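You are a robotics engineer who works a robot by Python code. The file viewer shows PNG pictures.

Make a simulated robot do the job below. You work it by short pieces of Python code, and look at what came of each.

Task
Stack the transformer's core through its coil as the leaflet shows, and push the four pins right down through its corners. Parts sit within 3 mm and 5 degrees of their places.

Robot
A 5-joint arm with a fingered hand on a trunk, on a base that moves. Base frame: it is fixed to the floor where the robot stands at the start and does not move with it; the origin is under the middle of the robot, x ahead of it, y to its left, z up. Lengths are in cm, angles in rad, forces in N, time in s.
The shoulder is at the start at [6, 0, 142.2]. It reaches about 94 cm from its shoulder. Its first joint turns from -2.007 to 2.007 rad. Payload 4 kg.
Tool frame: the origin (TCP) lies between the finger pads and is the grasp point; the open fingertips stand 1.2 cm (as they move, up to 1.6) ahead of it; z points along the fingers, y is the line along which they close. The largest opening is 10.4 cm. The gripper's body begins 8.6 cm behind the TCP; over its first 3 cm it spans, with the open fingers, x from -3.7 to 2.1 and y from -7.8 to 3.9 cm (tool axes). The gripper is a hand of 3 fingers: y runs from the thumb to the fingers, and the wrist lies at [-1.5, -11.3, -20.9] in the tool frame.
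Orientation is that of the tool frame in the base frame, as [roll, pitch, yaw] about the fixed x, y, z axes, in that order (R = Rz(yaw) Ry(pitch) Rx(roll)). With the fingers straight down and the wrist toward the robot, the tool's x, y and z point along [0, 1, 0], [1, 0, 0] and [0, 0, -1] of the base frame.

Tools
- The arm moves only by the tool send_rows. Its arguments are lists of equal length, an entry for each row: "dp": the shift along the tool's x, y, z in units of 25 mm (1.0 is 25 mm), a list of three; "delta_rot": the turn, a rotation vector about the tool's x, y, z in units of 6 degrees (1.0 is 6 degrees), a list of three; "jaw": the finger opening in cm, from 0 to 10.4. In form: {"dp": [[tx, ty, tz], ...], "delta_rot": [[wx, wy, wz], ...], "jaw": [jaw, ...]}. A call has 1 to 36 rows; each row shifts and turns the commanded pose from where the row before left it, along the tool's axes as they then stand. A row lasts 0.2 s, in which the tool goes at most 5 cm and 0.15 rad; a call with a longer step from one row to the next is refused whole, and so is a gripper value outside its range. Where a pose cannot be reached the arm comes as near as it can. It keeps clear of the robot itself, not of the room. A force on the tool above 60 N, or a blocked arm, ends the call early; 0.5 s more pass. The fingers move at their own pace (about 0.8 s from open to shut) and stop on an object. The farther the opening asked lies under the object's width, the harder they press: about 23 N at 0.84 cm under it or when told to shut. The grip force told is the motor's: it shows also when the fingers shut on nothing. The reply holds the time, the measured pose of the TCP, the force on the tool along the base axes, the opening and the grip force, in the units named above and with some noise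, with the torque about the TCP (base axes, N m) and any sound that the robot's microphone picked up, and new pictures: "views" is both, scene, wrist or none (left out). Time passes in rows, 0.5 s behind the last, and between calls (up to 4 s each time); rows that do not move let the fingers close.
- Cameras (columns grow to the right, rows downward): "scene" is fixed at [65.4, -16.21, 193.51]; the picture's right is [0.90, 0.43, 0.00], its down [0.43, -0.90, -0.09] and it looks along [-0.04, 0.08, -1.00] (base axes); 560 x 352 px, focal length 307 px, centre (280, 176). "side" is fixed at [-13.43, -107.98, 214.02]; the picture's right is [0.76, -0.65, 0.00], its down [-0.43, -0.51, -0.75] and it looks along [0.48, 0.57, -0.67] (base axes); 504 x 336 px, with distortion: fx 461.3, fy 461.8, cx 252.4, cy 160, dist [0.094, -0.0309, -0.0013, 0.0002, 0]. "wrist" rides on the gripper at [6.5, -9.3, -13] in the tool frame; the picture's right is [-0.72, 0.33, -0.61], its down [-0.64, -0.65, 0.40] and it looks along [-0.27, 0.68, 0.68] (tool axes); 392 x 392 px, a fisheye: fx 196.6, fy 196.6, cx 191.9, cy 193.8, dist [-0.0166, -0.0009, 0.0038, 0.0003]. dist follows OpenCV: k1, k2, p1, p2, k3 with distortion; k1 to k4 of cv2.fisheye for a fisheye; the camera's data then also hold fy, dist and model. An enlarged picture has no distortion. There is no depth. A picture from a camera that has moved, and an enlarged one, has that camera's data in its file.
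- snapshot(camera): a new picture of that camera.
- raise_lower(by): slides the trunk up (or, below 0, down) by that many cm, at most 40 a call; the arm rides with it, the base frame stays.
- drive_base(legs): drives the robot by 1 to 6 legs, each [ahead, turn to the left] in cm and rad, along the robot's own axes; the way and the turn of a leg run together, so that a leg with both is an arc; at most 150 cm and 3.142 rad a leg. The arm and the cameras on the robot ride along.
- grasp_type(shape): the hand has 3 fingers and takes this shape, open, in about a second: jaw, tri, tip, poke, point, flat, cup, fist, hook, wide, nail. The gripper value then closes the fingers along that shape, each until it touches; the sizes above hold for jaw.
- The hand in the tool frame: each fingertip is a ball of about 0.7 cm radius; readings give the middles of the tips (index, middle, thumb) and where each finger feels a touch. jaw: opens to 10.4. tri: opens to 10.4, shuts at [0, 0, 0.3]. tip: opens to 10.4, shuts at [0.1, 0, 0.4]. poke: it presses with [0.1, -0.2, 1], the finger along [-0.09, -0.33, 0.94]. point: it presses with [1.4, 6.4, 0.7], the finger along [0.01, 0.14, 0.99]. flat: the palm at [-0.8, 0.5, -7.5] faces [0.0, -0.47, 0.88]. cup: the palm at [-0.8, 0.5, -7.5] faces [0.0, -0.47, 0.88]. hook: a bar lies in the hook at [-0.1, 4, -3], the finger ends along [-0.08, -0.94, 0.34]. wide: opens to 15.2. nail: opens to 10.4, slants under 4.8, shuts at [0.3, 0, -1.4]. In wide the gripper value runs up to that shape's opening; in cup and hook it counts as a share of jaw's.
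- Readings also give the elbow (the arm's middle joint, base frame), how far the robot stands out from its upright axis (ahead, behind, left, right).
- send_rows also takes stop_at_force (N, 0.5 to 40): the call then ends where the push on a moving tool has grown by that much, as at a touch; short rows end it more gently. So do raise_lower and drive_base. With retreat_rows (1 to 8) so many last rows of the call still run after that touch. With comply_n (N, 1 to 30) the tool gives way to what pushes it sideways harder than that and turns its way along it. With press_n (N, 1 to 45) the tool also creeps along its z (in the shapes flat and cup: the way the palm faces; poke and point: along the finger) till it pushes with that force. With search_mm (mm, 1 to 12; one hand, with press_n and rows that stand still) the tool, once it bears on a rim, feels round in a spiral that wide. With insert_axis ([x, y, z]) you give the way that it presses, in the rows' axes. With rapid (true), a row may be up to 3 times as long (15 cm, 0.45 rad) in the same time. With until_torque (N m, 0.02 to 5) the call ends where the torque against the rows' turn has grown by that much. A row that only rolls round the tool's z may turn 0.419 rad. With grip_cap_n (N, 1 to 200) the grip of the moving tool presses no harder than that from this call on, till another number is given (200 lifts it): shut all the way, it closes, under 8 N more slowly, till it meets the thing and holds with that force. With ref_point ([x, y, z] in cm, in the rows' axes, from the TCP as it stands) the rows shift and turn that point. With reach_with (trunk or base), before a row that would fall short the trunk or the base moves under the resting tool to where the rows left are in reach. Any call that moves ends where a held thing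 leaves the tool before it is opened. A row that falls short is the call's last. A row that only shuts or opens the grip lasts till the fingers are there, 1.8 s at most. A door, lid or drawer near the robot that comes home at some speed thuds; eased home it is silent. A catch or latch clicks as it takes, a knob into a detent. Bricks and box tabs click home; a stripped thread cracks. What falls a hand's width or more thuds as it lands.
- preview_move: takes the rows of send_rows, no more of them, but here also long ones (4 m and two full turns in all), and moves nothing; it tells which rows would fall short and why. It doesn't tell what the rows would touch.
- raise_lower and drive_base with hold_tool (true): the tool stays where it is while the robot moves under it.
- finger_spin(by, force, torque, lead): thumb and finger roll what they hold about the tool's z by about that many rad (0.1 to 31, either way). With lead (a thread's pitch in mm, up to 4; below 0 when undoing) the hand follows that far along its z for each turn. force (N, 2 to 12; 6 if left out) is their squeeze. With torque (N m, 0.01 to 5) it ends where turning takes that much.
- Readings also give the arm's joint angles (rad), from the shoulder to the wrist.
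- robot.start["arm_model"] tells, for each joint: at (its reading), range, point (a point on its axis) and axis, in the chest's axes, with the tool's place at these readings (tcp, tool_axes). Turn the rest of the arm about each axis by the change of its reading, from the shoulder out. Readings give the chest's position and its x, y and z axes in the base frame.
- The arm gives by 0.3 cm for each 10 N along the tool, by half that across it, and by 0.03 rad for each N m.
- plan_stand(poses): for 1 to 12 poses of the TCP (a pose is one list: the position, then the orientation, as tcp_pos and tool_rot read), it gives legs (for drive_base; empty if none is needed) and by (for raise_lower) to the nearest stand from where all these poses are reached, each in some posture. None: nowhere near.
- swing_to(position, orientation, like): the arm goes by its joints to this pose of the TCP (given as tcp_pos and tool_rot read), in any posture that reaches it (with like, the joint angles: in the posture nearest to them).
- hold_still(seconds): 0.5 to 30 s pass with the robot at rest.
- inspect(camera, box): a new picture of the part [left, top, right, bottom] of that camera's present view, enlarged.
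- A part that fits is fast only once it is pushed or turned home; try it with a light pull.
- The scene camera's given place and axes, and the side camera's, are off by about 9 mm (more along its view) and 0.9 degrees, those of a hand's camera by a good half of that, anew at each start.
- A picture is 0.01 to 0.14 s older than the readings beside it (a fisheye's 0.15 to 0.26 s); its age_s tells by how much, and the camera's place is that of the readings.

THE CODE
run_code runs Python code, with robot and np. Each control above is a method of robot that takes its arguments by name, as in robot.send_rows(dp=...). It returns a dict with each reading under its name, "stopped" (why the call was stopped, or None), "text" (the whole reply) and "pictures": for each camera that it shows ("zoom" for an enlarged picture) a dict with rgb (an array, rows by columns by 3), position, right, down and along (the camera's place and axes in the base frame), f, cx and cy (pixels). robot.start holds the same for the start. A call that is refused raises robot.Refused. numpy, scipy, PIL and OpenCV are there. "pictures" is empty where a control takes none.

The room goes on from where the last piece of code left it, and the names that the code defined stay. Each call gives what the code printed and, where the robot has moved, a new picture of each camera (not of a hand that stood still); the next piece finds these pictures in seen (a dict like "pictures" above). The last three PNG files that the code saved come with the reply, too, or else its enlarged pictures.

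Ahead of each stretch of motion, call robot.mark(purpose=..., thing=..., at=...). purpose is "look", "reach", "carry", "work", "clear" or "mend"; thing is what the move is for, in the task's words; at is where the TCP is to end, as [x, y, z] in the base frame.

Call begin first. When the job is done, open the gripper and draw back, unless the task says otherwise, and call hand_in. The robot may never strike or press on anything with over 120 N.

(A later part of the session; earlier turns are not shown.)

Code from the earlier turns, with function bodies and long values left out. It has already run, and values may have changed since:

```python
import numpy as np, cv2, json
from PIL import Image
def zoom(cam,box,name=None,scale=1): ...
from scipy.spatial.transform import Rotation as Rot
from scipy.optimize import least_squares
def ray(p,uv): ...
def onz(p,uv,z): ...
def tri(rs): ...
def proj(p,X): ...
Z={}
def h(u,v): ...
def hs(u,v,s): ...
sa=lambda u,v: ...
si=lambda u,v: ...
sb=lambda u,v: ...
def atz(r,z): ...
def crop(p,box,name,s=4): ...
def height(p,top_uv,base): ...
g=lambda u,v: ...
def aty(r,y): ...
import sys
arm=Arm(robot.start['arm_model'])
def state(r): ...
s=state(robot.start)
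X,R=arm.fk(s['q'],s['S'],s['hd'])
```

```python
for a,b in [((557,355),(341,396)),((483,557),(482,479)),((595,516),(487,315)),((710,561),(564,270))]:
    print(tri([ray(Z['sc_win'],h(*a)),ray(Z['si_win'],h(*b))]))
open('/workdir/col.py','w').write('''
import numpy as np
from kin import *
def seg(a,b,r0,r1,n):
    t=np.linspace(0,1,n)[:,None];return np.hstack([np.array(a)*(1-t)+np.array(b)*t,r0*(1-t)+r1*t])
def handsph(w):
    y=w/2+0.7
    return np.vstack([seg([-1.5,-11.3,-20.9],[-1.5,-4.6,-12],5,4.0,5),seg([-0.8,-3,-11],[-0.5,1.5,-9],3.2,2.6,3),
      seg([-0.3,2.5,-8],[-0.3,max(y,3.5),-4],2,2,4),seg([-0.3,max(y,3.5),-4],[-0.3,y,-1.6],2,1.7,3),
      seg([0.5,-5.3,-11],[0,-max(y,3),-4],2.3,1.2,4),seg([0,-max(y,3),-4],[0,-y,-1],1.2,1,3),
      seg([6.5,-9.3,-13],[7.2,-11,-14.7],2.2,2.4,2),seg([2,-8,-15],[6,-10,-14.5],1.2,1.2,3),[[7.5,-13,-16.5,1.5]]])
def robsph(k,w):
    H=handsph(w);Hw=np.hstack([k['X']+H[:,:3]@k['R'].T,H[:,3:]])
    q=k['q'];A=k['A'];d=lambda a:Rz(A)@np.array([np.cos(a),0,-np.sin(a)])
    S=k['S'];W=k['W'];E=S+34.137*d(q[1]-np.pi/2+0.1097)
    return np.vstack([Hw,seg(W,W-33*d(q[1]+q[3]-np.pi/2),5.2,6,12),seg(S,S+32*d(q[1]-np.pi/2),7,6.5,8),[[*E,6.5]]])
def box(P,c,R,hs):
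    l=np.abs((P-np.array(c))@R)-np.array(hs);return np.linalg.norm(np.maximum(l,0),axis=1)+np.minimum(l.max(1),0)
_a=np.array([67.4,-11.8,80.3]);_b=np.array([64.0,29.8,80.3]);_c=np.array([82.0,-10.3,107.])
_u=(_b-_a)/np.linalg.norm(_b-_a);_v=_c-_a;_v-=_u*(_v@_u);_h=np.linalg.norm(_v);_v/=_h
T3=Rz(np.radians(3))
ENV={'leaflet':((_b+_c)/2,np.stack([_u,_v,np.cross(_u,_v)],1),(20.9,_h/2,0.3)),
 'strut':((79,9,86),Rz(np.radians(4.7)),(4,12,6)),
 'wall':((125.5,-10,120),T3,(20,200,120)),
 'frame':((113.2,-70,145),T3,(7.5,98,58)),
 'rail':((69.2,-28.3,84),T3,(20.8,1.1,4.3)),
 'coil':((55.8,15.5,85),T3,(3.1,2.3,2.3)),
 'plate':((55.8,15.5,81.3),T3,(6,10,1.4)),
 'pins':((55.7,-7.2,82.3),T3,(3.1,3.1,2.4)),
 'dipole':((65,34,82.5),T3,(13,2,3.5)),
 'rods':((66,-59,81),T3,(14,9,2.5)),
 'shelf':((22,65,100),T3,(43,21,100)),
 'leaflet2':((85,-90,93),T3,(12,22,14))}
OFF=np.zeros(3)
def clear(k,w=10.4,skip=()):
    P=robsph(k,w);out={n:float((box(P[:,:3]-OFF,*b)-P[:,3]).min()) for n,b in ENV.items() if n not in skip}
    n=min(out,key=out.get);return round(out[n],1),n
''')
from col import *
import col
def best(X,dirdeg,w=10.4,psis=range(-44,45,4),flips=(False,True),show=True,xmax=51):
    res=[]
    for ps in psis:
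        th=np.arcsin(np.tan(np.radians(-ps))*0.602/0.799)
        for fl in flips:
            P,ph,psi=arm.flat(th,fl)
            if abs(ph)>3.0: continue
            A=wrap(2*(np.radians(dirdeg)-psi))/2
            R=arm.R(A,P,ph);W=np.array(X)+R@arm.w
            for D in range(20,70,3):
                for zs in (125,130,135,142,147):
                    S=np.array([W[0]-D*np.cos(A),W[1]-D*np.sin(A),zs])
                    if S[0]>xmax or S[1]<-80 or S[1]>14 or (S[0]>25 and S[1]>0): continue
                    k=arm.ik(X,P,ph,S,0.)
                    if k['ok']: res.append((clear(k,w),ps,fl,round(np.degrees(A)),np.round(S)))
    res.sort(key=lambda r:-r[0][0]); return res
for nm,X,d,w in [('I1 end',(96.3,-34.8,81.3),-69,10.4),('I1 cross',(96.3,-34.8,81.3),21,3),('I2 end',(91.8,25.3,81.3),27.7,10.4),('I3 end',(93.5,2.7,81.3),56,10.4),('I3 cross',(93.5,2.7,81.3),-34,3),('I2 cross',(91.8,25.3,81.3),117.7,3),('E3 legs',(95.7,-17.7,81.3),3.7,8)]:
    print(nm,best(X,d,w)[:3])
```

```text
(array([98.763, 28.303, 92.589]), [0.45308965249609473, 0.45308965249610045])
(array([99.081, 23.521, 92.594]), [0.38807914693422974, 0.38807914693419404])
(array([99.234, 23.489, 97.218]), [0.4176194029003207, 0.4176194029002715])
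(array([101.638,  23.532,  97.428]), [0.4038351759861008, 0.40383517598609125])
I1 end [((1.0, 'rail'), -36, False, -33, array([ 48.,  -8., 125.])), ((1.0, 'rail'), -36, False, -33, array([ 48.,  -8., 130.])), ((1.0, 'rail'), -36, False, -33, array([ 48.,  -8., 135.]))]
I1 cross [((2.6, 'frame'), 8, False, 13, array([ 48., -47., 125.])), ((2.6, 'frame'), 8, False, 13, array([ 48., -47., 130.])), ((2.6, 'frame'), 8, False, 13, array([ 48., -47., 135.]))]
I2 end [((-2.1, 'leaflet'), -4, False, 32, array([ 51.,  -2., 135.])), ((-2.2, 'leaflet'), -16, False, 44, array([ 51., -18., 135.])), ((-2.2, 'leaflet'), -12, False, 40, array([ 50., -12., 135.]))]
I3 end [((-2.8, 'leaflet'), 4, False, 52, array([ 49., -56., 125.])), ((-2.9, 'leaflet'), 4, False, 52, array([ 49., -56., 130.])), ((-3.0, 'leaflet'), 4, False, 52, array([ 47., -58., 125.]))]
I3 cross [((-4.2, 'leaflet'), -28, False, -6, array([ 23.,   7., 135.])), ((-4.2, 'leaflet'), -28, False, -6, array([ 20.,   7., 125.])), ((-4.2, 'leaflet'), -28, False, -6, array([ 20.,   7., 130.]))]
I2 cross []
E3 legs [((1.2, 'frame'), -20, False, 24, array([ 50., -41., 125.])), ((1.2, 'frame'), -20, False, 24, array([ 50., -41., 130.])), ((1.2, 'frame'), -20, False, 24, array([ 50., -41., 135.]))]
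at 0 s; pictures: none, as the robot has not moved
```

```python
col.ENV['wall']=((123.5,-10,120),col.T3,(20,200,120)); col.ENV['frame']=((111.5,-70,150),col.T3,(7.5,98,57.5))
open('/workdir/vis.py','w').write('''
import numpy as np, cv2
from scipy.spatial.transform import Rotation as Rot
from scipy.optimize import least_squares
from scipy.ndimage import map_coordinates, gaussian_filter
from PIL import Image, ImageDraw
CAL={c:np.zeros(6) for c in ('scene','side','wrist')}
def axes(p):
    M=np.stack([p['right'],p['down'],p['along']],1);U,_,V=np.linalg.svd(M);return U@V
class View:
    # an enlarged (pinhole) picture; Rg,og: given pose of the real camera, Q: zoom axes in the camera frame
    def __init__(s,cam,base,z):
        s.cam=cam;s.rgb=z['rgb'];s.f=z['f'];s.c=np.array([z['cx'],z['cy']])
        s.Rg=axes(base);s.og=np.array(base['position'],float);s.Q=s.Rg.T@axes(z)
    def pose(s,cal=None):
        c=CAL[s.cam] if cal is None else cal
        return s.og+s.Rg@c[:3], s.Rg@Rot.from_rotvec(c[3:]).as_matrix()@s.Q
    def proj(s,X,cal=None):
        o,R=s.pose(cal);d=(np.asarray(X,float)-o)@R;return s.c-PIX+s.f*d[...,:2]/d[...,2:]
    def ray(s,uv,cal=None):
        o,R=s.pose(cal);v=R@np.array([*((np.array(uv)+PIX-s.c)/s.f),1.]);return o,v/np.linalg.norm(v)
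    def onz(s,uv,z):
        o,v=s.ray(uv);return o+v*(z-o[2])/v[2]
PIX=0.5
def basepix(cam,base,X):
    c=CAL[cam];Rg=axes(base);o=base['position']+Rg@c[:3];R=Rg@Rot.from_rotvec(c[3:]).as_matrix()
    x,y,z=(np.asarray(X,float)-o)@R
    if base.get('model')=='fisheye':
        r=np.hypot(x,y);th=np.arctan2(r,z);k=base['dist'];td=th*(1+k[0]*th**2+k[1]*th**4+k[2]*th**6+k[3]*th**8)
        return np.array([base['cx']+base['f']*td*x/r,base['cy']+base['fy']*td*y/r]),np.linalg.norm([x,y,z])
    a=np.array([x/z,y/z])
    if base.get('model')=='radial':
        r2=a@a;a=a*(1+base['dist'][0]*r2+base['dist'][1]*r2*r2)
    return np.array([base['cx'],base['cy']])+base['f']*a,z
def gray(v): return v.rgb.astype(float).mean(2)
def findhole(v,X,rad=0.33,search=0.8,n=np.array([0,0,1.]),bright=False):
    # darkest disc near X, then rim edges; returns the pixel of its middle, rim rms (cm), contrast, radius
    g=gaussian_filter(gray(v),0.7)
    if bright: g=255-g
    e1=np.cross([0,1,0],n);e1/=np.linalg.norm(e1);e2=np.cross(n,e1)
    a=np.linspace(0,2*np.pi,32,endpoint=False);U=np.cos(a)[:,None]*e1+np.sin(a)[:,None]*e2
    def smp(P):
        uv=v.proj(P);return map_coordinates(g,[uv[...,1],uv[...,0]],order=1,mode='constant',cval=np.nan)
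    t=np.arange(-search,search+1e-6,0.05);G=np.array(X)+t[:,None,None]*e1+t[None,:,None]*e2
    i=smp(G[:,:,None]+U*rad*0.65);o=smp(G[:,:,None]+U*rad*1.45)
    sc=np.percentile((o-i)/(o+i+10),25,axis=2);sc[np.isnan(sc)]=-1
    j=np.unravel_index(sc.argmax(),sc.shape);C=G[j];r=rad;rms=9
    if sc.max()<0.02: return None
    for it in range(3):
        rr=np.linspace(rad*0.55,rad*1.5,58);pr=smp(C+U[:,None]*rr[None,:,None])
        if np.isnan(pr).any(): return None
        d=np.maximum(np.gradient(pr,axis=1),0);d=np.maximum(d-0.5*d.max(1,keepdims=True),0)+1e-9
        re=(d*rr).sum(1)/d.sum(1)
        s=least_squares(lambda p:p[0]*np.cos(a)+p[1]*np.sin(a)+p[2]-re,[0,0,rad],loss='soft_l1',f_scale=0.01)
        C=C+s.x[0]*e1+s.x[1]*e2;r=s.x[2];rms=np.sqrt(np.mean(s.fun**2))
    return dict(uv=v.proj(C),rms=rms,con=sc.max(),r=r,C=C)
def sheet(items,name,n=6,size=170):
    W=Image.new('RGB',(n*size,size*((len(items)+n-1)//n)))
    for i,(v,uv,half,lab) in enumerate(items):
        im=Image.fromarray(v.rgb).transform((size,size),Image.EXTENT,(uv[0]+.5-half,uv[1]+.5-half,uv[0]+.5+half,uv[1]+.5+half),Image.BICUBIC)
        d=ImageDraw.Draw(im);c=size/2;d.line([c-4,c,c+4,c],fill='red');d.line([c,c-4,c,c+4],fill='red');d.text((2,2),lab,fill='yellow')
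        W.paste(im,(i%n*size,i//n*size))
    W.save(name)
''')
import vis
from vis import View,CAL,findhole,basepix,sheet,axes
BASE={}
def snap(*cams):
    for c in cams or ('scene','side','wrist'): BASE[c]=robot.snapshot(camera=c)['pictures'][c]
def look(cam,X,half=2.0):
    b=BASE[cam];uv,d=basepix(cam,b,X);H,W=b['rgb'].shape[:2];hp=max(half*b['f']/d,14)
    if not(3<uv[0]<W-3 and 3<uv[1]<H-3): return None
    box=[max(uv[0]-hp,0),max(uv[1]-hp,0),min(uv[0]+hp,W),min(uv[1]+hp,H)]
    return View(cam,b,robot.inspect(camera=cam,box=[float(x) for x in box])['pictures']['zoom'])
LM=dict(Hnr=(51.924,12.154,82.7),Hfr=(59.932,12.527,82.7),Hnl=(51.592,18.547,82.7),Hfl=(59.6,18.92,82.7),E1a=(69.111,-20.508,80.9),E1b=(77.003,-19.222,80.9),E2a=(70.264,-42.469,80.9),E2b=(78.226,-43.418,80.9),
 E3a=(93.11,-13.858,81.4),E3b=(93.627,-21.797,81.4),I1a=(94.915,-31.078,81.4),I1b=(97.785,-38.579,81.4),I2a=(88.315,23.423,81.3),I2b=(95.352,27.111,81.3),I3a=(91.2,-0.5,81.3),I3b=(95.7,6.0,81.3))
LM={k:np.array(v) for k,v in LM.items()}
def observe(cam,names,search=0.8,half=2.0):
    out=[]
    for k in names:
        v=look(cam,LM[k],half)
        if v is None: continue
        f=findhole(v,LM[k],search=search)
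        if f: out.append(dict(v=v,k=k,**f))
    return out
def show(obs,name='a.png'):
    sheet([(o['v'],o['uv'],0.9*o['v'].f/np.linalg.norm(o['C']-o['v'].og),'%s %s r%.2f e%.3f c%.2f'%(o['v'].cam[:2],o['k'],o['r'],o['rms'],o['con'])) for o in obs],name)
snap()
o1=observe('scene',LM)+observe('side',LM)+observe('wrist',['E1a','E1b','E3b','I1b'],search=1.8,half=3)
show(o1)
for i in range(3):
    b=robot.snapshot(camera='wrist')['pictures']['wrist']; print(b['position'],b['along'])
```

```text
[ 22.43  -0.72 102.57] [ 0.623 -0.729 -0.283]
[ 22.43  -0.72 102.57] [ 0.623 -0.729 -0.283]
[ 22.43  -0.72 102.57] [ 0.623 -0.729 -0.283]
at 0 s; pictures: a.png
```

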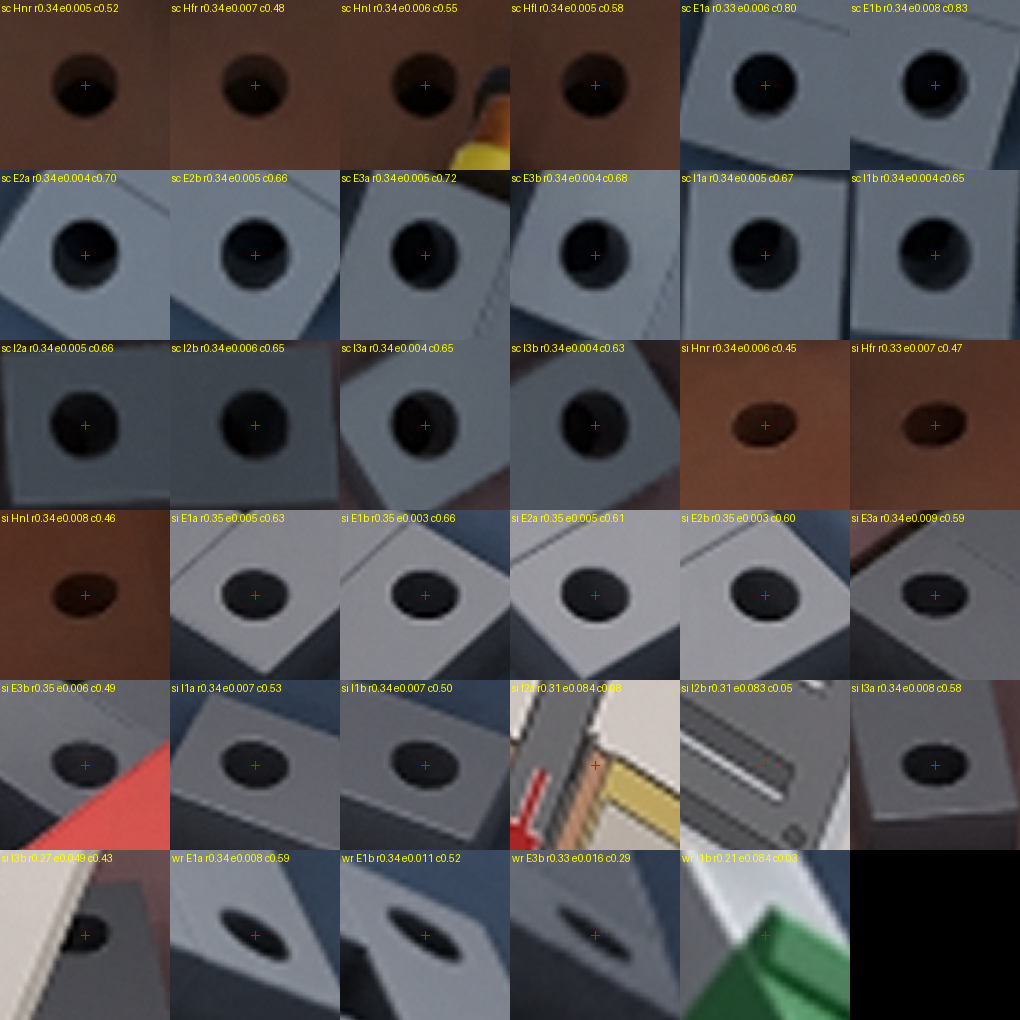

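```python
OBS=[]; POSEID=[0]
def keep(obs,maxrms=0.017):
    POSEID[0]+=1
    for o in obs:
        if o['rms']<maxrms and o['con']>0.2:
            v=o['v']; d=v.Q@np.array([*((o['uv']+vis.PIX-v.c)/v.f),1.]); d/=np.linalg.norm(d)
            OBS.append(dict(cam=v.cam,k=o['k'],Rg=v.Rg,og=v.og,d=d,pid=POSEID[0] if v.cam=='wrist' else -1))
keep(o1)
PAIRS=[('Hnr','Hfr',8),('Hnl','Hfl',8),('Hnr','Hnl',6.4),('Hfr','Hfl',6.4),('Hnr','Hfl',np.hypot(8,6.4))]+[(n+'a',n+'b',8) for n in ('E1','E2','E3','I1','I2','I3')]
LEVELS=[['Hnr','Hfr','Hnl','Hfl'],[n+e for n in ('E1','E2','E3','I1','I2','I3') for e in 'ab']]
ZFIX={}
def bundle(spos=0.06,srot=0.002,verbose=True):
    ks=sorted({o['k'] for o in OBS}); pids=sorted({o['pid'] for o in OBS if o['pid']>=0}); cams=['scene','side','wrist']
    x0=np.concatenate([np.concatenate([CAL[c] for c in cams]),np.concatenate([LM[k] for k in ks]),np.zeros(6*len(pids))])
    ki={k:i for i,k in enumerate(ks)}; n=len(ks)
    ci=np.array([cams.index(o['cam']) for o in OBS]); li=np.array([ki[o['k']] for o in OBS]); pi=np.array([pids.index(o['pid']) if o['pid']>=0 else len(pids) for o in OBS])
    Rg=np.array([o['Rg'] for o in OBS]); og=np.array([o['og'] for o in OBS]); D=np.array([o['d'] for o in OBS])
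    sg=np.array([[.55,.55,.9,.009,.009,.009]]*2+[[.33,.33,.5,.005,.005,.005]]); so=np.where(ci==2,0.02,0.015)
    def parts(x):
        C=x[:18].reshape(3,6); Lm=x[18:18+3*n].reshape(n,3); Pn=np.vstack([x[18+3*n:].reshape(-1,6),np.zeros(6)])
        c=C[ci]+Pn[pi]; o=og+np.einsum('nij,nj->ni',Rg,c[:,:3]); d=np.einsum('nij,nj->ni',Rg,Rot.from_rotvec(c[:,3:]).apply(D))
        return C,Lm,Pn,np.cross(Lm[li]-o,d)
    def f(x):
        C,Lm,Pn,e=parts(x); r=[(e/so[:,None]).ravel(),(C/sg).ravel(),(Pn[:-1]/np.array([spos]*3+[srot]*3)).ravel()]
        r.append([(np.linalg.norm(Lm[ki[a]]-Lm[ki[b]])-d)/0.02 for a,b,d in PAIRS if a in ki and b in ki])
        for g in LEVELS:
            z=np.array([Lm[ki[k],2] for k in g if k in ki])
            if len(z): r.append((z-z.mean())/0.03)
        r.append([(Lm[ki[k],2]-z)/0.04 for k,z in ZFIX.items() if k in ki])
        return np.concatenate(r)
    s=least_squares(f,x0,loss='soft_l1',f_scale=2.0); C,Lm,Pn,e=parts(s.x)
    for i,c in enumerate(cams): CAL[c]=C[i].copy()
    for k in ks: LM[k]=Lm[ki[k]].copy()
    cov=np.linalg.pinv(s.jac.T@s.jac); sd=np.sqrt(np.diag(cov))
    if verbose:
        for i,c in enumerate(cams): print(c,C[i,:3],np.degrees(C[i,3:]),'rms',np.sqrt((e[ci==i]**2).sum(1).mean()).round(3))
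        print('pose',np.round(np.abs(Pn[:-1,:3]).max(1),2),np.round(np.degrees(np.abs(Pn[:-1,3:]).max(1)),2))
        for k in ks: print(k,LM[k],sd[18+3*ki[k]:21+3*ki[k]].round(2),end=' | ')
        print()
bundle()
for a,b,d in PAIRS: v=LM[b]-LM[a]; print(a,b,np.linalg.norm(v).round(3),np.degrees(np.arctan2(v[1],v[0])).round(2))
```

```text
scene [-0.253 -0.594 -0.404] [ 0.232 -0.263 -0.387] rms 0.002
side [ 0.186 -0.409  0.779] [-0.187 -0.236  0.127] rms 0.003
wrist [0.056 0.139 0.469] [-0.5    0.212 -0.078] rms 0.003
pose [0.01] [0.06]
E1a [ 68.159 -20.419  80.915] [0.36 0.4  0.37] | E1b [ 76.06  -19.159  80.928] [0.36 0.42 0.37] | E2a [ 69.601 -42.037  80.916] [0.36 0.41 0.37] | E2b [ 77.548 -42.925  80.92 ] [0.36 0.42 0.37] | E3a [ 92.532 -13.195  80.925] [0.37 0.45 0.38] | E3b [ 93.021 -21.18   80.917] [0.37 0.45 0.38] | Hfl [58.631 19.259 82.922] [0.4  0.39 0.38] | Hfr [59.011 12.869 82.929] [0.39 0.39 0.38] | Hnl [50.643 18.786 82.918] [0.4  0.37 0.38] | Hnr [51.023 12.396 82.914] [0.39 0.37 0.38] | I1a [ 94.403 -30.503  80.929] [0.37 0.46 0.38] | I1b [ 97.286 -37.966  80.92 ] [0.37 0.47 0.38] | I2a [87.181 24.435 80.921] [0.42 0.45 0.38] | I2b [94.254 28.174 80.922] [0.42 0.47 0.38] | I3a [90.37   0.291 80.925] [0.38 0.45 0.38] | I3b [94.809  6.945 80.921] [0.39 0.46 0.38] | 
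Hnr Hfr 8.002 3.39
Hnl Hfl 8.003 3.39
Hnr Hnl 6.401 93.41
Hfr Hfl 6.401 93.4
Hnr Hfl 10.247 42.05
E1a E1b 8.001 9.07
E2a E2b 7.996 -6.37
E3a E3b 8.0 -86.49
I1a I1b 8.0 -68.88
I2a I2b 8.001 27.86
I3a I3b 7.999 56.3
at 0 s; pictures: none, as the robot has not moved
```

```python
rad=np.radians; deg=np.degrees
def u2(a): return np.array([np.cos(a),np.sin(a),0.])
def plate(n):
    a,b=LM[n+'a'],LM[n+'b']; v=b-a; return (a+b)/2,np.arctan2(v[1],v[0])
def stand(X,dirn,th,flip,Dh):
    P,ph,psi=arm.flat(th,flip); A=dirn-psi; W=np.array(X)+arm.R(A,P,ph)@arm.w
    S=W-Dh*u2(A); return S,A
CUR=state(robot.start); LAST=robot.start
def legs_to(S,hd_end=None,back=False):
    # turn, then straight, so that the shoulder axis lands on S
    B=CUR['S']-6*u2(CUR['hd']); d=(np.array(S)-B)[:2]; L=np.linalg.norm(d); a=np.arctan2(d[1],d[0])
    if back: return [[0,float(wrap(a+np.pi-CUR['hd']))],[float(-L-6),0]]
    return [[0,float(wrap(a-CUR['hd']))],[float(L-6),0]]
def sim_legs(legs,n=10):
    B=CUR['S']-6*u2(CUR['hd']); h=CUR['hd']; out=[]
    for L,t in legs:
        for i in range(n):
            B=B+L/n*u2(h+t/n/2); h+=t/n; out.append((B.copy(),h))
    return out
def check_legs(legs,w=10.4):
    worst=(99,''); sh=99; tb=99; lg=99
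    for B,h in sim_legs(legs):
        S=B+6*u2(h); X,R=arm.fk(CUR['q'],S,h); k=dict(X=X,R=R,q=CUR['q'],A=h-CUR['q'][0],S=S,W=X+R@arm.w)
        worst=min(worst,clear(k,w)); sh=min(sh,44+0.05*B[0]-B[1]-30); lg=min(lg,np.hypot(B[0]-50,B[1]-29.5)-30)
        for sy in (-9,9):
            c=B+Rz(h)@np.array([-3,sy,0]); tb=min(tb,43.9-0.058*c[1]-c[0])
    return dict(arm=worst,shelf=round(sh,1),col=round(tb,1),leg=round(lg,1),S=S.round(2),hd=round(deg(h),1),tcp=X.round(1))
m,d=plate('E2'); G=m+2.13*u2(d+np.pi/2); G[2]=81.2
S,A=stand(G,d,rad(5.6),True,50); print(G,S,deg(A))
lg=legs_to(S); print(lg,check_legs(lg))
t=-lg[0][1]
from scipy.optimize import fsolve
def arc_to(S,L1,back=False):
    # an arc of length L1, then straight
    g=legs_to(S,back=back)
    def f(x):
        B,h=sim_legs([[L1,x[0]],[x[1],0]],40)[-1]; return (B+6*u2(h)-S)[:2]
    x=fsolve(f,[g[0][1],g[1][0]-L1]); return [[float(L1),float(x[0])],[float(x[1]),0.]]
lg=arc_to(S,12); print(lg,check_legs(lg))
```

```text
[ 73.811 -40.364  81.2  ] [ 35.488 -38.97  101.876] 1.0037400605188183
[[0, -0.8323576466874627], [46.61585437309781, 0]] {'arm': (13.9, 'rods'), 'shelf': np.float64(14.1), 'col': np.float64(9.3), 'leg': np.float64(26.9), 'S': array([ 35.49, -38.97, 142.1 ]), 'hd': np.float64(-47.7), 'tcp': array([ 41.9, -66.8,  95.5])}
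[[12.0, -0.9312600882656792], [36.019308207786985, 0.0]] {'arm': (15.6, 'rods'), 'shelf': np.float64(14.2), 'col': np.float64(8.1), 'leg': np.float64(22.7), 'S': array([ 35.49, -38.97, 142.1 ]), 'hd': np.float64(-53.4), 'tcp': array([ 39.1, -67.3,  95.5])}
at 0 s; pictures: none, as the robot has not moved
```

```python
LOG=[]
def upd(r,quiet=False):
    global CUR,LAST
    LAST=r; CUR=state(r); LOG.append(r['text'])
    if not quiet:
        A,P,ph=arm.ang(CUR['R'],CUR['hd']-CUR['q'][0])
        print('t',r['time'],'X',r['tcp_pos'],'A,P,ph',deg([A,P,ph]).round(2),'F',r['wrist_force'],'T',r.get('wrist_torque'),'open',r['opening'],'grip',r['grasp_force'],'S',CUR['S'].round(2),'hd',deg(CUR['hd']).round(2),'stop',r['stopped'])
        known={'stopped','text','pictures','time','tcp_pos','tool_rot','wrist_force','wrist_torque','opening','grasp_force','shape','fingertips','joint angles','elbow','trunk travel left (down, up)','robot x, y, heading','stands out','chest position','chest axes'}
        ex={k:v for k,v in r.items() if k not in known}
        if ex: print('   ',ex)
    return r
lg=arc_to(S,8); print(lg,check_legs(lg))
robot.mark(purpose='reach',thing='E plate for layer 1',at=[float(x) for x in check_legs(lg)['tcp']])
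r=upd(robot.drive_base(legs=lg)); print(r['text'])
```

```text
[[8.0, -0.896086942337043], [39.537354645034355, 0.0]] {'arm': (15.0, 'rods'), 'shelf': np.float64(14.1), 'col': np.float64(8.5), 'leg': np.float64(24.1), 'S': array([ 35.49, -38.97, 142.1 ]), 'hd': np.float64(-51.3), 'tcp': array([ 40.1, -67.1,  95.5])}
t 4.9 X [40.75, -66.63, 95.52] A,P,ph [-83.33  24.7    2.52] F [0.3, -1.0, -0.5] T [0.0, -0.02, -0.02] open 10.37 grip 0.1 S [ 35.83 -38.48 142.24] hd -50.5 stop None
time: 4.9
tcp_pos: [40.75, -66.63, 95.52]
tool_rot: [2.648, -0.04, 0.098]
wrist_force: [0.3, -1.0, -0.5]
wrist_torque: [0.0, -0.02, -0.02]
opening: 10.37
grasp_force: 0.1
shape: jaw
fingertips: [[0.61, 5.86, 0.25], [-1.08, 5.85, 0.35], [-0.07, -5.94, 0.17]]
joint angles: [0.572, 1.696, 0.0, 2.316, 0.0, -2.011, 0.044]
elbow: [39.91, -71.35, 134.12]
trunk travel left (down, up): [-93.5, 5.5]
robot x, y, heading: [31.93, -34.0, -0.88]
stands out: [42.3, 28.6, 32.6, 32.6]
chest position: [32.01, -33.85, 142.23]
chest axes: [[0.6361, -0.7716, 0.0006], [0.7716, 0.6361, 0.0], [-0.0004, 0.0005, 1.0]]
at 5 s; pictures: scene, wrist, side
```

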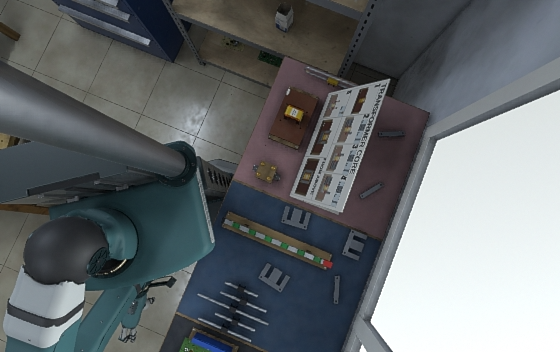

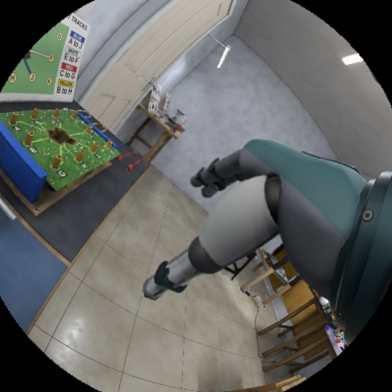

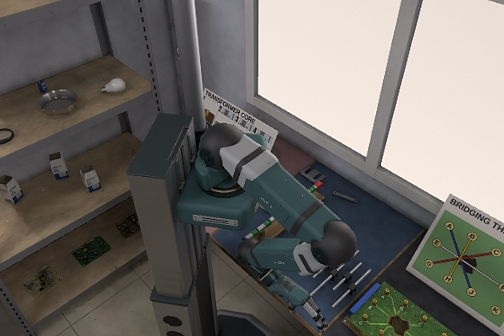

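```python
from scipy.interpolate import PchipInterpolator
def cur_key():
    A,P,ph=arm.ang(CUR['R'],CUR['hd']-CUR['q'][0])
    if abs(ph-CUR['q'][6])>3: ph-=2*np.pi*np.sign(ph)
    return (CUR['X'].copy(),P,ph)
def plan(keys,vmax=3.5,wmax=0.125,polar=False,ease=True,w=None,skip=(),start=None):
    keys=[start or cur_key()]+list(keys); S=CUR['S']; V=[]
    for X,P,ph in keys:
        d=np.array(X,float)-S
        V.append([np.arctan2(d[1],d[0]),np.hypot(d[0],d[1]),X[2],P,ph] if polar else [*X,P,ph])
    V=np.array(V)
    def pose(v):
        X=np.array([S[0]+v[1]*np.cos(v[0]),S[1]+v[1]*np.sin(v[0]),v[2]]) if polar else v[:3]
        return arm.ik(X,v[3],v[4],S,CUR['hd'])
    def cost(a,b): return max(np.linalg.norm(a['X']-b['X'])/vmax,Rot.from_matrix(a['R'].T@b['R']).magnitude()/wmax,np.abs(a['q']-b['q']).max()/0.2,1e-6)
    K=[pose(v) for v in V]; t=np.concatenate([[0],np.cumsum([cost(K[i],K[i+1]) for i in range(len(K)-1)])])
    f=PchipInterpolator(t,V); ts=np.linspace(0,t[-1],300); D=[pose(v) for v in f(ts)]
    c=np.concatenate([[0],np.cumsum([cost(D[i],D[i+1]) for i in range(299)])])
    if ease and c[-1]>2.5:
        n=int(np.ceil(c[-1]+1.0)); wt=np.ones(n); wt[0]=wt[-1]=0.5
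    else: wt=np.ones(max(1,int(np.ceil(c[-1]-1e-6))))
    s=np.concatenate([[0],np.cumsum(wt)])/wt.sum()*c[-1]
    ks=[pose(v) for v in f(np.interp(s,c,ts))]
    ww=LAST['opening'] if w is None else w
    info=dict(n=len(ks)-1,ok=all(k['ok'] for k in ks[1:]),clear=min(clear(k,ww,skip) for k in ks),zmin=round(min(k['X'][2] for k in ks),2),Dmax=round(max(k['D'] for k in ks),1),q=ks[-1]['q'].round(2))
    return ks,info
def rows_of(ks,jaw,fromcur=True):
    X,R=(CUR['X'],CUR['R']) if fromcur else (ks[0]['X'],ks[0]['R']); dp=[];dr=[]
    for k in ks[1:]:
        dp.append((R.T@(k['X']-X)/2.5).tolist()); dr.append((Rot.from_matrix(R.T@k['R']).as_rotvec()/rad(6)).tolist()); X,R=k['X'],k['R']
    j=[float(x) for x in (jaw if np.ndim(jaw) else [jaw]*len(dp))]
    return dict(dp=dp,delta_rot=dr,jaw=j)
def go(keys,jaw,dry=False,opts={},fromcur=True,hold=0,**kw):
    ks,info=plan(keys,**kw); print(info)
    if isinstance(jaw,tuple): jaw=np.linspace(jaw[0],jaw[1],len(ks))[1:]
    rw=rows_of(ks,jaw,fromcur)
    for i in range(hold): rw['dp'].append([0,0,0]); rw['delta_rot'].append([0,0,0]); rw['jaw'].append(rw['jaw'][-1])
    if dry:
        print(robot.preview_move(**{k:v[:36] for k,v in rw.items()})['text']); return ks
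    assert info['ok']
    for i in range(0,len(rw['dp']),36):
        r=upd(robot.send_rows(**{k:v[i:i+36] for k,v in rw.items()},**opts))
        if r['stopped']: break
    print('   miss',(CUR['X']-ks[-1]['X']).round(2),deg(Rot.from_matrix(CUR['R']@ks[-1]['R'].T).as_rotvec()).round(2))
    return r
ks=go([((56,-60,98),rad(60),rad(-35)),((68,-47,97),rad(95),rad(-100))],10.4,polar=True,dry=True)
```

```text
{'n': 27, 'ok': True, 'clear': (10.0, 'leaflet2'), 'zmin': np.float64(95.52), 'Dmax': np.float64(42.1), 'q': array([-0.74,  1.06,  0.  ,  2.06,  0.  ,  0.11, -1.75])}
every row is in reach
fingertips at the last pose, as now bent (base frame): [[67.0, -42.5, 93.4], [68.7, -42.4, 93.1], [68.5, -51.9, 100.3]]
at 5 s; pictures: scene, wrist, side
```

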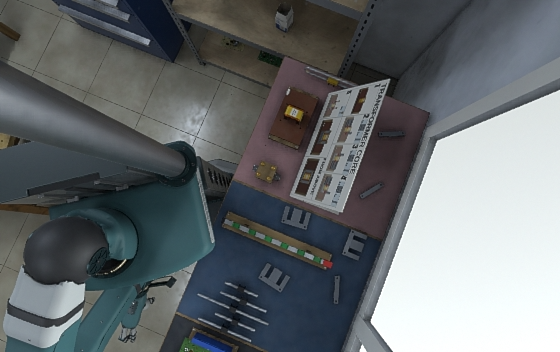

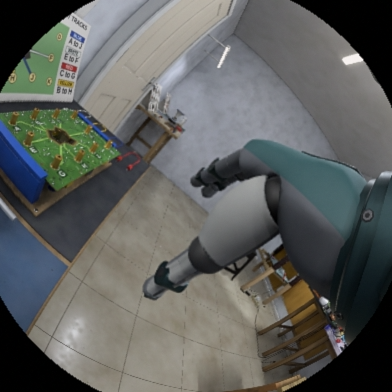

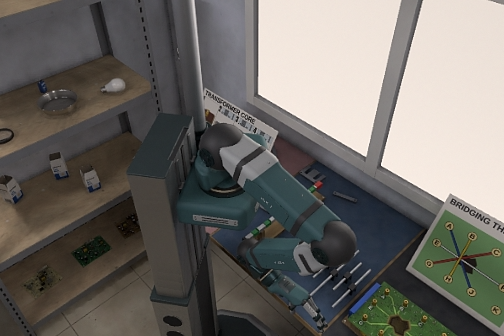

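```python
robot.mark(purpose='reach',thing='E plate for layer 1',at=[68,-47,97])
go([((56,-60,98),rad(60),rad(-35)),((68,-47,97),rad(95),rad(-100))],10.4,polar=True)
snap('wrist'); o=observe('wrist',LM,search=1.2,half=2.5); show(o)
print(LAST['joint angles'],BASE['wrist']['position'],CUR['X']+CUR['R']@np.array([6.5,-9.3,-13]))
```

```text
{'n': 27, 'ok': True, 'clear': (10.0, 'leaflet2'), 'zmin': np.float64(95.52), 'Dmax': np.float64(42.1), 'q': array([-0.74,  1.06,  0.  ,  2.06,  0.  ,  0.11, -1.75])}
t 10.8 X [68.14, -47.07, 96.92] A,P,ph [ -8.16  95.   -99.76] F [0.3, 0.6, 0.2] T [-0.01, 0.04, -0.01] open 10.35 grip 0.1 S [ 35.87 -38.53 142.24] hd -50.56 stop None
    {"joints allow a turn about the tool's z of": [0.524, 0.0]}
   miss [ 0.14 -0.07 -0.08] [ 0.    0.   -0.02]
[-0.74, 1.054, 0.0, 2.059, 0.0, 0.115, -1.742] [ 63.1  -46.99 113.27] [ 63.035 -47.062 113.403]
at 11 s; pictures: scene, wrist, side, a.png
```

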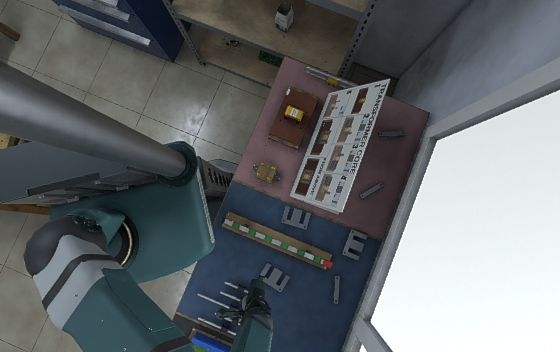

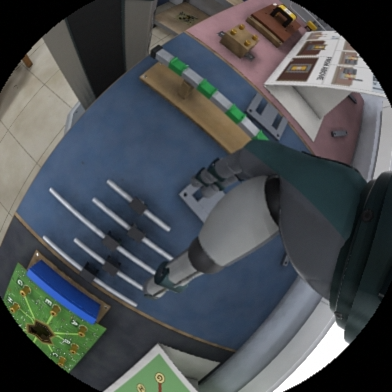

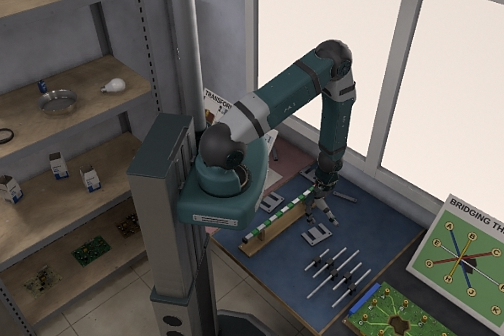

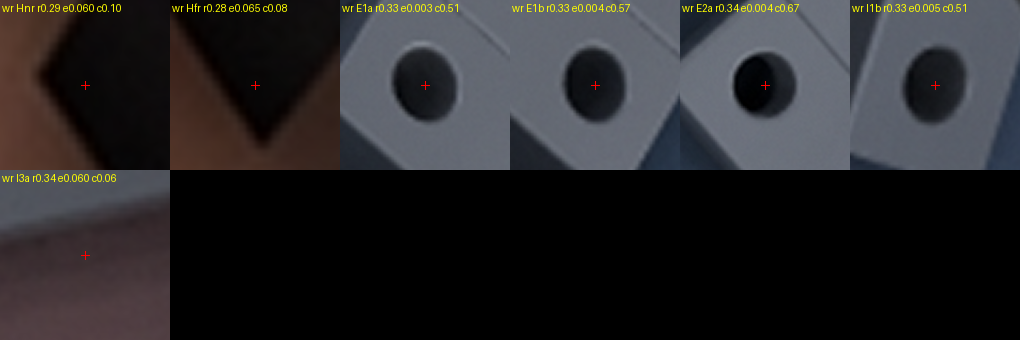

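```python
for a in o: print(a['k'],(a['C']-LM[a['k']]).round(2))
keep(o); bundle()
o=observe('wrist',['Hnr','Hfr','Hnl','Hfl','I3a','I3b','I2a','I2b','E3a'],search=1.2,half=4); 
for a in o: print(a['k'],(a['C']-LM[a['k']]).round(2))
show(o)
v=look('wrist',LM['Hnr'],8); Image.fromarray(v.rgb).resize((784,784)).save('b.png'); print(v.proj(np.array([LM['Hnr'],LM['Hfr']]))*2)
```

```text
Hnr [ 1.05 -0.23  0.  ]
Hfr [-1.32 -0.56  0.  ]
E1a [-0.51 -1.05  0.  ]
E1b [-0.63 -1.18  0.  ]
E2a [-0.66 -0.78  0.  ]
I1b [-1.11 -1.07  0.  ]
I3a [ 1.25 -0.67  0.  ]
scene [-0.501 -0.252 -0.48 ] [ 0.208 -0.289 -0.226] rms 0.002
side [ 0.081 -0.17   0.41 ] [-0.2   -0.119  0.228] rms 0.003
wrist [0.297 0.253 0.248] [-0.521  0.642 -0.33 ] rms 0.005
pose [0.01 0.01] [0.11 0.05]
E1a [ 68.019 -20.928  80.954] [0.12 0.18 0.29] | E1b [ 75.924 -19.686  80.961] [0.12 0.19 0.29] | E2a [ 69.403 -42.549  80.958] [0.13 0.19 0.29] | E2b [ 77.347 -43.46   80.961] [0.13 0.2  0.29] | E3a [ 92.41  -13.77   80.962] [0.13 0.21 0.29] | E3b [ 92.878 -21.757  80.956] [0.13 0.21 0.29] | Hfl [58.602 18.78  82.948] [0.18 0.19 0.3 ] | Hfr [58.964 12.389 82.957] [0.17 0.19 0.3 ] | Hnl [50.611 18.33  82.944] [0.18 0.19 0.3 ] | Hnr [50.974 11.939 82.942] [0.16 0.19 0.3 ] | I1a [ 94.236 -31.083  80.967] [0.13 0.22 0.29] | I1b [ 97.099 -38.555  80.96 ] [0.13 0.22 0.29] | I2a [87.157 23.864 80.961] [0.19 0.21 0.29] | I2b [94.24  27.581 80.959] [0.2  0.22 0.29] | I3a [90.283 -0.281 80.962] [0.15 0.21 0.29] | I3b [94.739  6.361 80.958] [0.16 0.22 0.29] | 
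Hnr [ 0.03 -0.15  0.  ]
Hfr [ 0.03 -0.19  0.  ]
Hnl [-0.02 -0.18  0.  ]
Hfl [ 0.04 -0.21  0.  ]
I3a [-0.07 -0.18  0.  ]
I3b [-0.09 -0.22  0.  ]
I2b [-0.12 -0.37  0.  ]
[[351.512 389.122]
 [490.545 592.636]]
at 11 s; pictures: a.png, b.png
```

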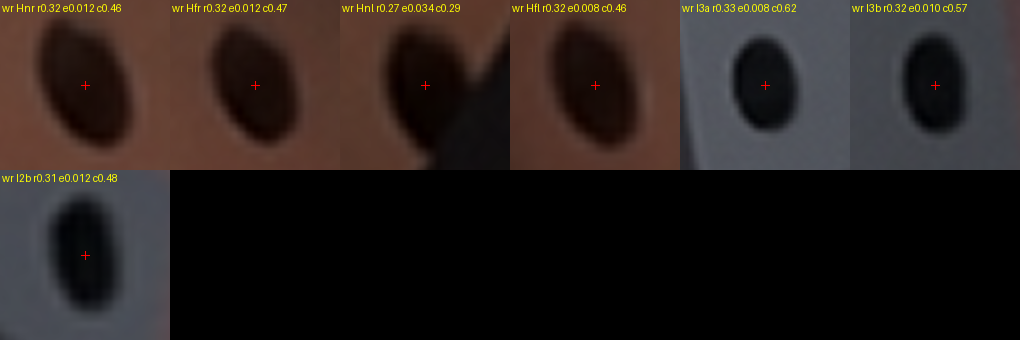

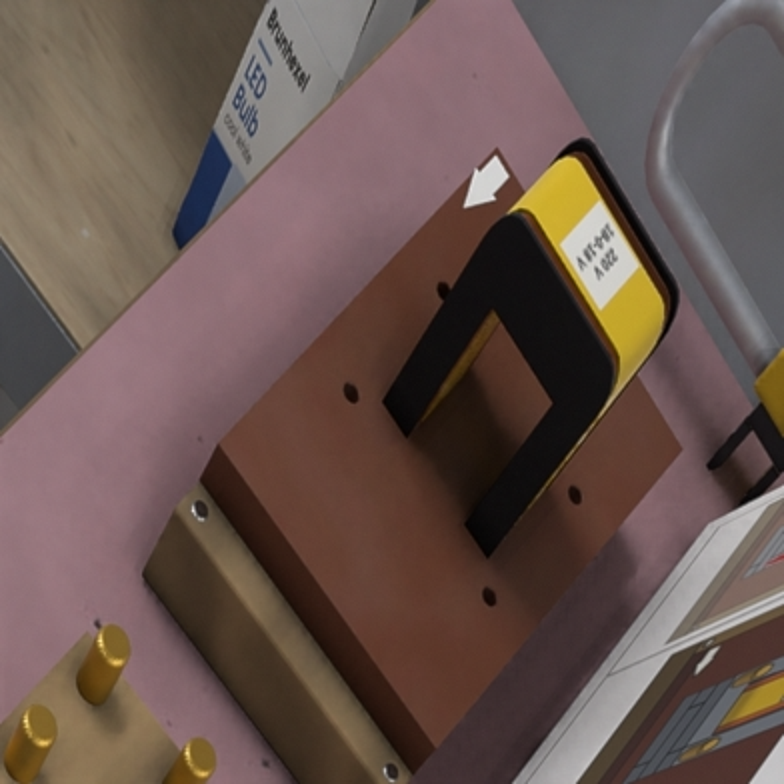

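```python
POSEID[0]-=1; keep(o); bundle(verbose=False)
def flat_for(X,dirn,flip):
    # lean that puts the level closing axis along dirn from the present stand
    def f(th):
        P,ph,psi=arm.flat(th,flip); k=arm.ik(X,P,ph,CUR['S'],CUR['hd']); return wrap(2*(k['A']+psi-dirn))/2
    from scipy.optimize import brentq
    th=brentq(f,-1.0,1.0) if not flip else min((least_squares(lambda t:f(t[0]),[t0]) for t0 in (0.1,-0.1)),key=lambda s:s.cost).x[0]
    P,ph,psi=arm.flat(th,flip); return P,ph,th
m,d=plate('E2'); G=m+2.13*u2(d+np.pi/2); G[2]=81.2
P,ph,th=flat_for(G,d,True); print(G,deg([P,ph,th]))
robot.mark(purpose='reach',thing='E plate for layer 1',at=[float(G[0]),float(G[1]),87.])
go([(G+[0,0,6],P,ph)],10.4)
snap('wrist'); o=observe('wrist',LM,search=0.7,half=2.5); show(o)
for a in o: print(a['k'],(a['C']-LM[a['k']]).round(2))
print(LAST['joint angles'],BASE['wrist']['position'],CUR['X']+CUR['R']@np.array([6.5,-9.3,-13]))
```

```text
[ 73.609 -40.884  81.2  ] [ 127.235 -172.539    4.51 ]
{'n': 14, 'ok': False, 'clear': (8.0, 'rods'), 'zmin': np.float64(87.2), 'Dmax': np.float64(60.1), 'q': array([-0.87,  1.52,  0.  ,  1.28,  0.  ,  0.99, -3.01])}
Traceback (most recent call last):
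  File "code21", line 13, in <module>
    go([(G+[0,0,6],P,ph)],10.4)
    ~~^^^^^^^^^^^^^^^^^^^^^^^^^
  File "code18", line 41, in go
    assert info['ok']
           ~~~~^^^^^^
AssertionError
at 11 s; pictures: none, as the robot has not moved
```

```python
P,ph,psi=arm.flat(rad(5.1),True); print(deg([P,ph,psi]))
go([(G+[0,0,6],P,ph)],10.4)
snap('wrist'); o=observe('wrist',LM,search=0.7,half=2.5); show(o)
for a in o: print(a['k'],(a['C']-LM[a['k']]).round(2))
print(LAST['joint angles'],BASE['wrist']['position'],CUR['X']+CUR['R']@np.array([6.5,-9.3,-13]))
```

```text
[ 127.3   -171.571   -6.724]
{'n': 13, 'ok': True, 'clear': (8.0, 'rods'), 'zmin': np.float64(87.2), 'Dmax': np.float64(60.2), 'q': array([-0.87,  1.52,  0.  ,  1.28,  0.  ,  0.99, -2.99])}
t 13.8 X [73.32, -40.85, 87.4] A,P,ph [  -0.38  127.47 -171.32] F [0.7, 0.0, -0.6] T [-0.02, 0.01, 0.01] open 10.35 grip 0.0 S [ 35.91 -38.58 142.2 ] hd -50.56 stop None
    {"joints allow a turn about the tool's z of": [0.0, 0.0]}
   miss [-0.29  0.03  0.2 ] [-0.15  0.17 -0.07]
E2a [-0.2   0.08  0.  ]
E2b [-0.14  0.17  0.  ]
I2b [-0.23  0.25  0.  ]
I3a [-0.65  0.58  0.  ]
I3b [-0.72  0.68  0.  ]
[-0.876, 1.517, 0.0, 1.286, 0.0, 0.993, -2.99] [ 82.17 -47.16 100.82] [ 81.908 -47.272 100.918]
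at 14 s; pictures: scene, wrist, side, a.png
```

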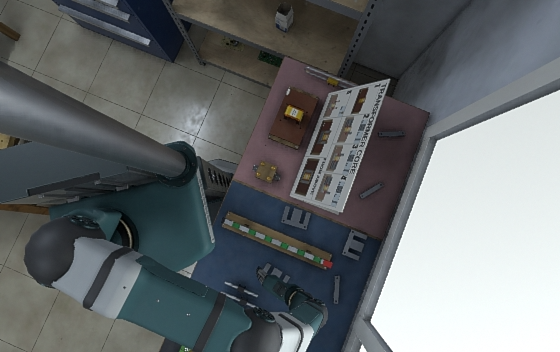

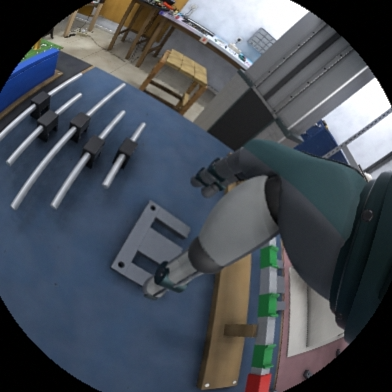

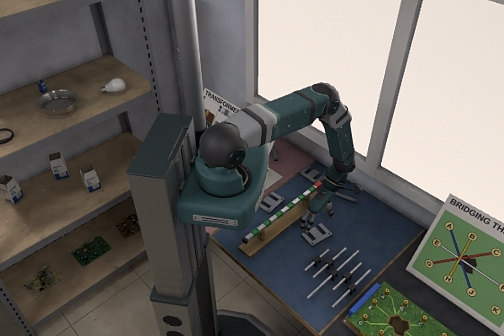

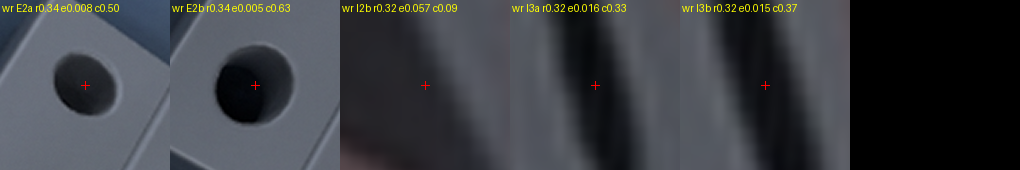

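```python
CT=[]
def ctsample(r,b):
    s=state(r); CT.append((s['R'].T@(b['position']-s['X']),Rot.from_matrix(s['R'].T@axes(b))))
ctsample(robot.start,robot.start['pictures']['wrist'])
for i in range(3):
    r=upd(robot.hold_still(seconds=0.5)); b=robot.snapshot(camera='wrist')['pictures']['wrist']; print(r['tool_rot'],r['joint angles'],b['position'],b['along']); ctsample(r,b)
for c in CT: print(c[0],deg(c[1].as_rotvec()))
keep([a for a in o if a['k'][:2]=='E2']); bundle()
```

```text
t 14.3 X [73.31, -40.86, 87.41] A,P,ph [  -0.33  127.42 -171.12] F [-0.9, 0.5, -0.4] T [0.02, 0.01, -0.01] open 10.35 grip 0.3 S [ 35.91 -38.58 142.2 ] hd -50.55 stop None
    {'mean force': [0.06, -0.35, -0.21]}
[3.14, -0.094, -1.7] [-0.876, 1.517, 0.0, 1.29, 0.0, 0.99, -2.988] [ 82.18 -47.23 100.67] [-0.653  0.291 -0.699]
t 14.8 X [73.31, -40.86, 87.41] A,P,ph [  -0.32  127.37 -171.11] F [0.9, 0.9, -0.4] T [0.04, 0.04, 0.01] open 10.35 grip 0.0 S [ 35.91 -38.58 142.2 ] hd -50.55 stop None
    {'mean force': [0.26, -0.08, 0.23]}
[3.141, -0.094, -1.7] [-0.876, 1.515, 0.0, 1.29, 0.0, 0.99, -2.986] [ 82.17 -47.23 100.67] [-0.653  0.291 -0.699]
t 15.3 X [73.31, -40.86, 87.41] A,P,ph [  -0.32  127.37 -171.11] F [0.4, 0.4, 0.0] T [0.02, 0.01, 0.02] open 10.35 grip 0.0 S [ 35.91 -38.58 142.2 ] hd -50.55 stop None
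    {'mean force': [-0.43, 0.44, -0.17]}
[3.141, -0.094, -1.7] [-0.876, 1.515, 0.0, 1.29, 0.0, 0.99, -2.986] [ 82.17 -47.23 100.67] [-0.653  0.291 -0.699]
[  6.536  -9.446 -12.746] [-38.795  47.921 134.468]
[  6.396  -9.597 -12.731] [-38.939  47.917 134.292]
[  6.397  -9.599 -12.721] [-38.959  47.972 134.294]
[  6.397  -9.599 -12.721] [-38.96   47.974 134.293]
scene [-0.494 -0.328 -0.606] [ 0.216 -0.304 -0.191] rms 0.004
side [-0.061 -0.274  0.363] [-0.195 -0.098  0.248] rms 0.004
wrist [0.27  0.177 0.14 ] [-0.568  0.721 -0.269] rms 0.011
pose [0.02 0.02 0.03] [0.07 0.08 0.09]
E1a [ 67.956 -20.867  81.108] [0.07 0.08 0.16] | E1b [ 75.86  -19.631  81.118] [0.07 0.09 0.16] | E2a [ 69.323 -42.493  81.124] [0.07 0.08 0.16] | E2b [ 77.271 -43.392  81.12 ] [0.07 0.09 0.16] | E3a [ 92.342 -13.727  81.124] [0.09 0.12 0.16] | E3b [ 92.803 -21.714  81.122] [0.08 0.12 0.16] | Hfl [58.568 18.836 83.107] [0.15 0.09 0.16] | Hfr [58.923 12.447 83.111] [0.13 0.09 0.16] | Hnl [50.576 18.392 83.1  ] [0.14 0.09 0.16] | Hnr [50.933 12.001 83.1  ] [0.13 0.09 0.16] | I1a [ 94.157 -31.034  81.128] [0.07 0.13 0.16] | I1b [ 97.016 -38.506  81.122] [0.07 0.13 0.16] | I2a [87.112 23.896 81.124] [0.16 0.13 0.16] | I2b [94.195 27.61  81.123] [0.17 0.14 0.16] | I3a [90.224 -0.241 81.123] [0.11 0.12 0.16] | I3b [94.683  6.396 81.12 ] [0.12 0.13 0.16] |
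at 15 s; pictures: scene, wrist, side
```

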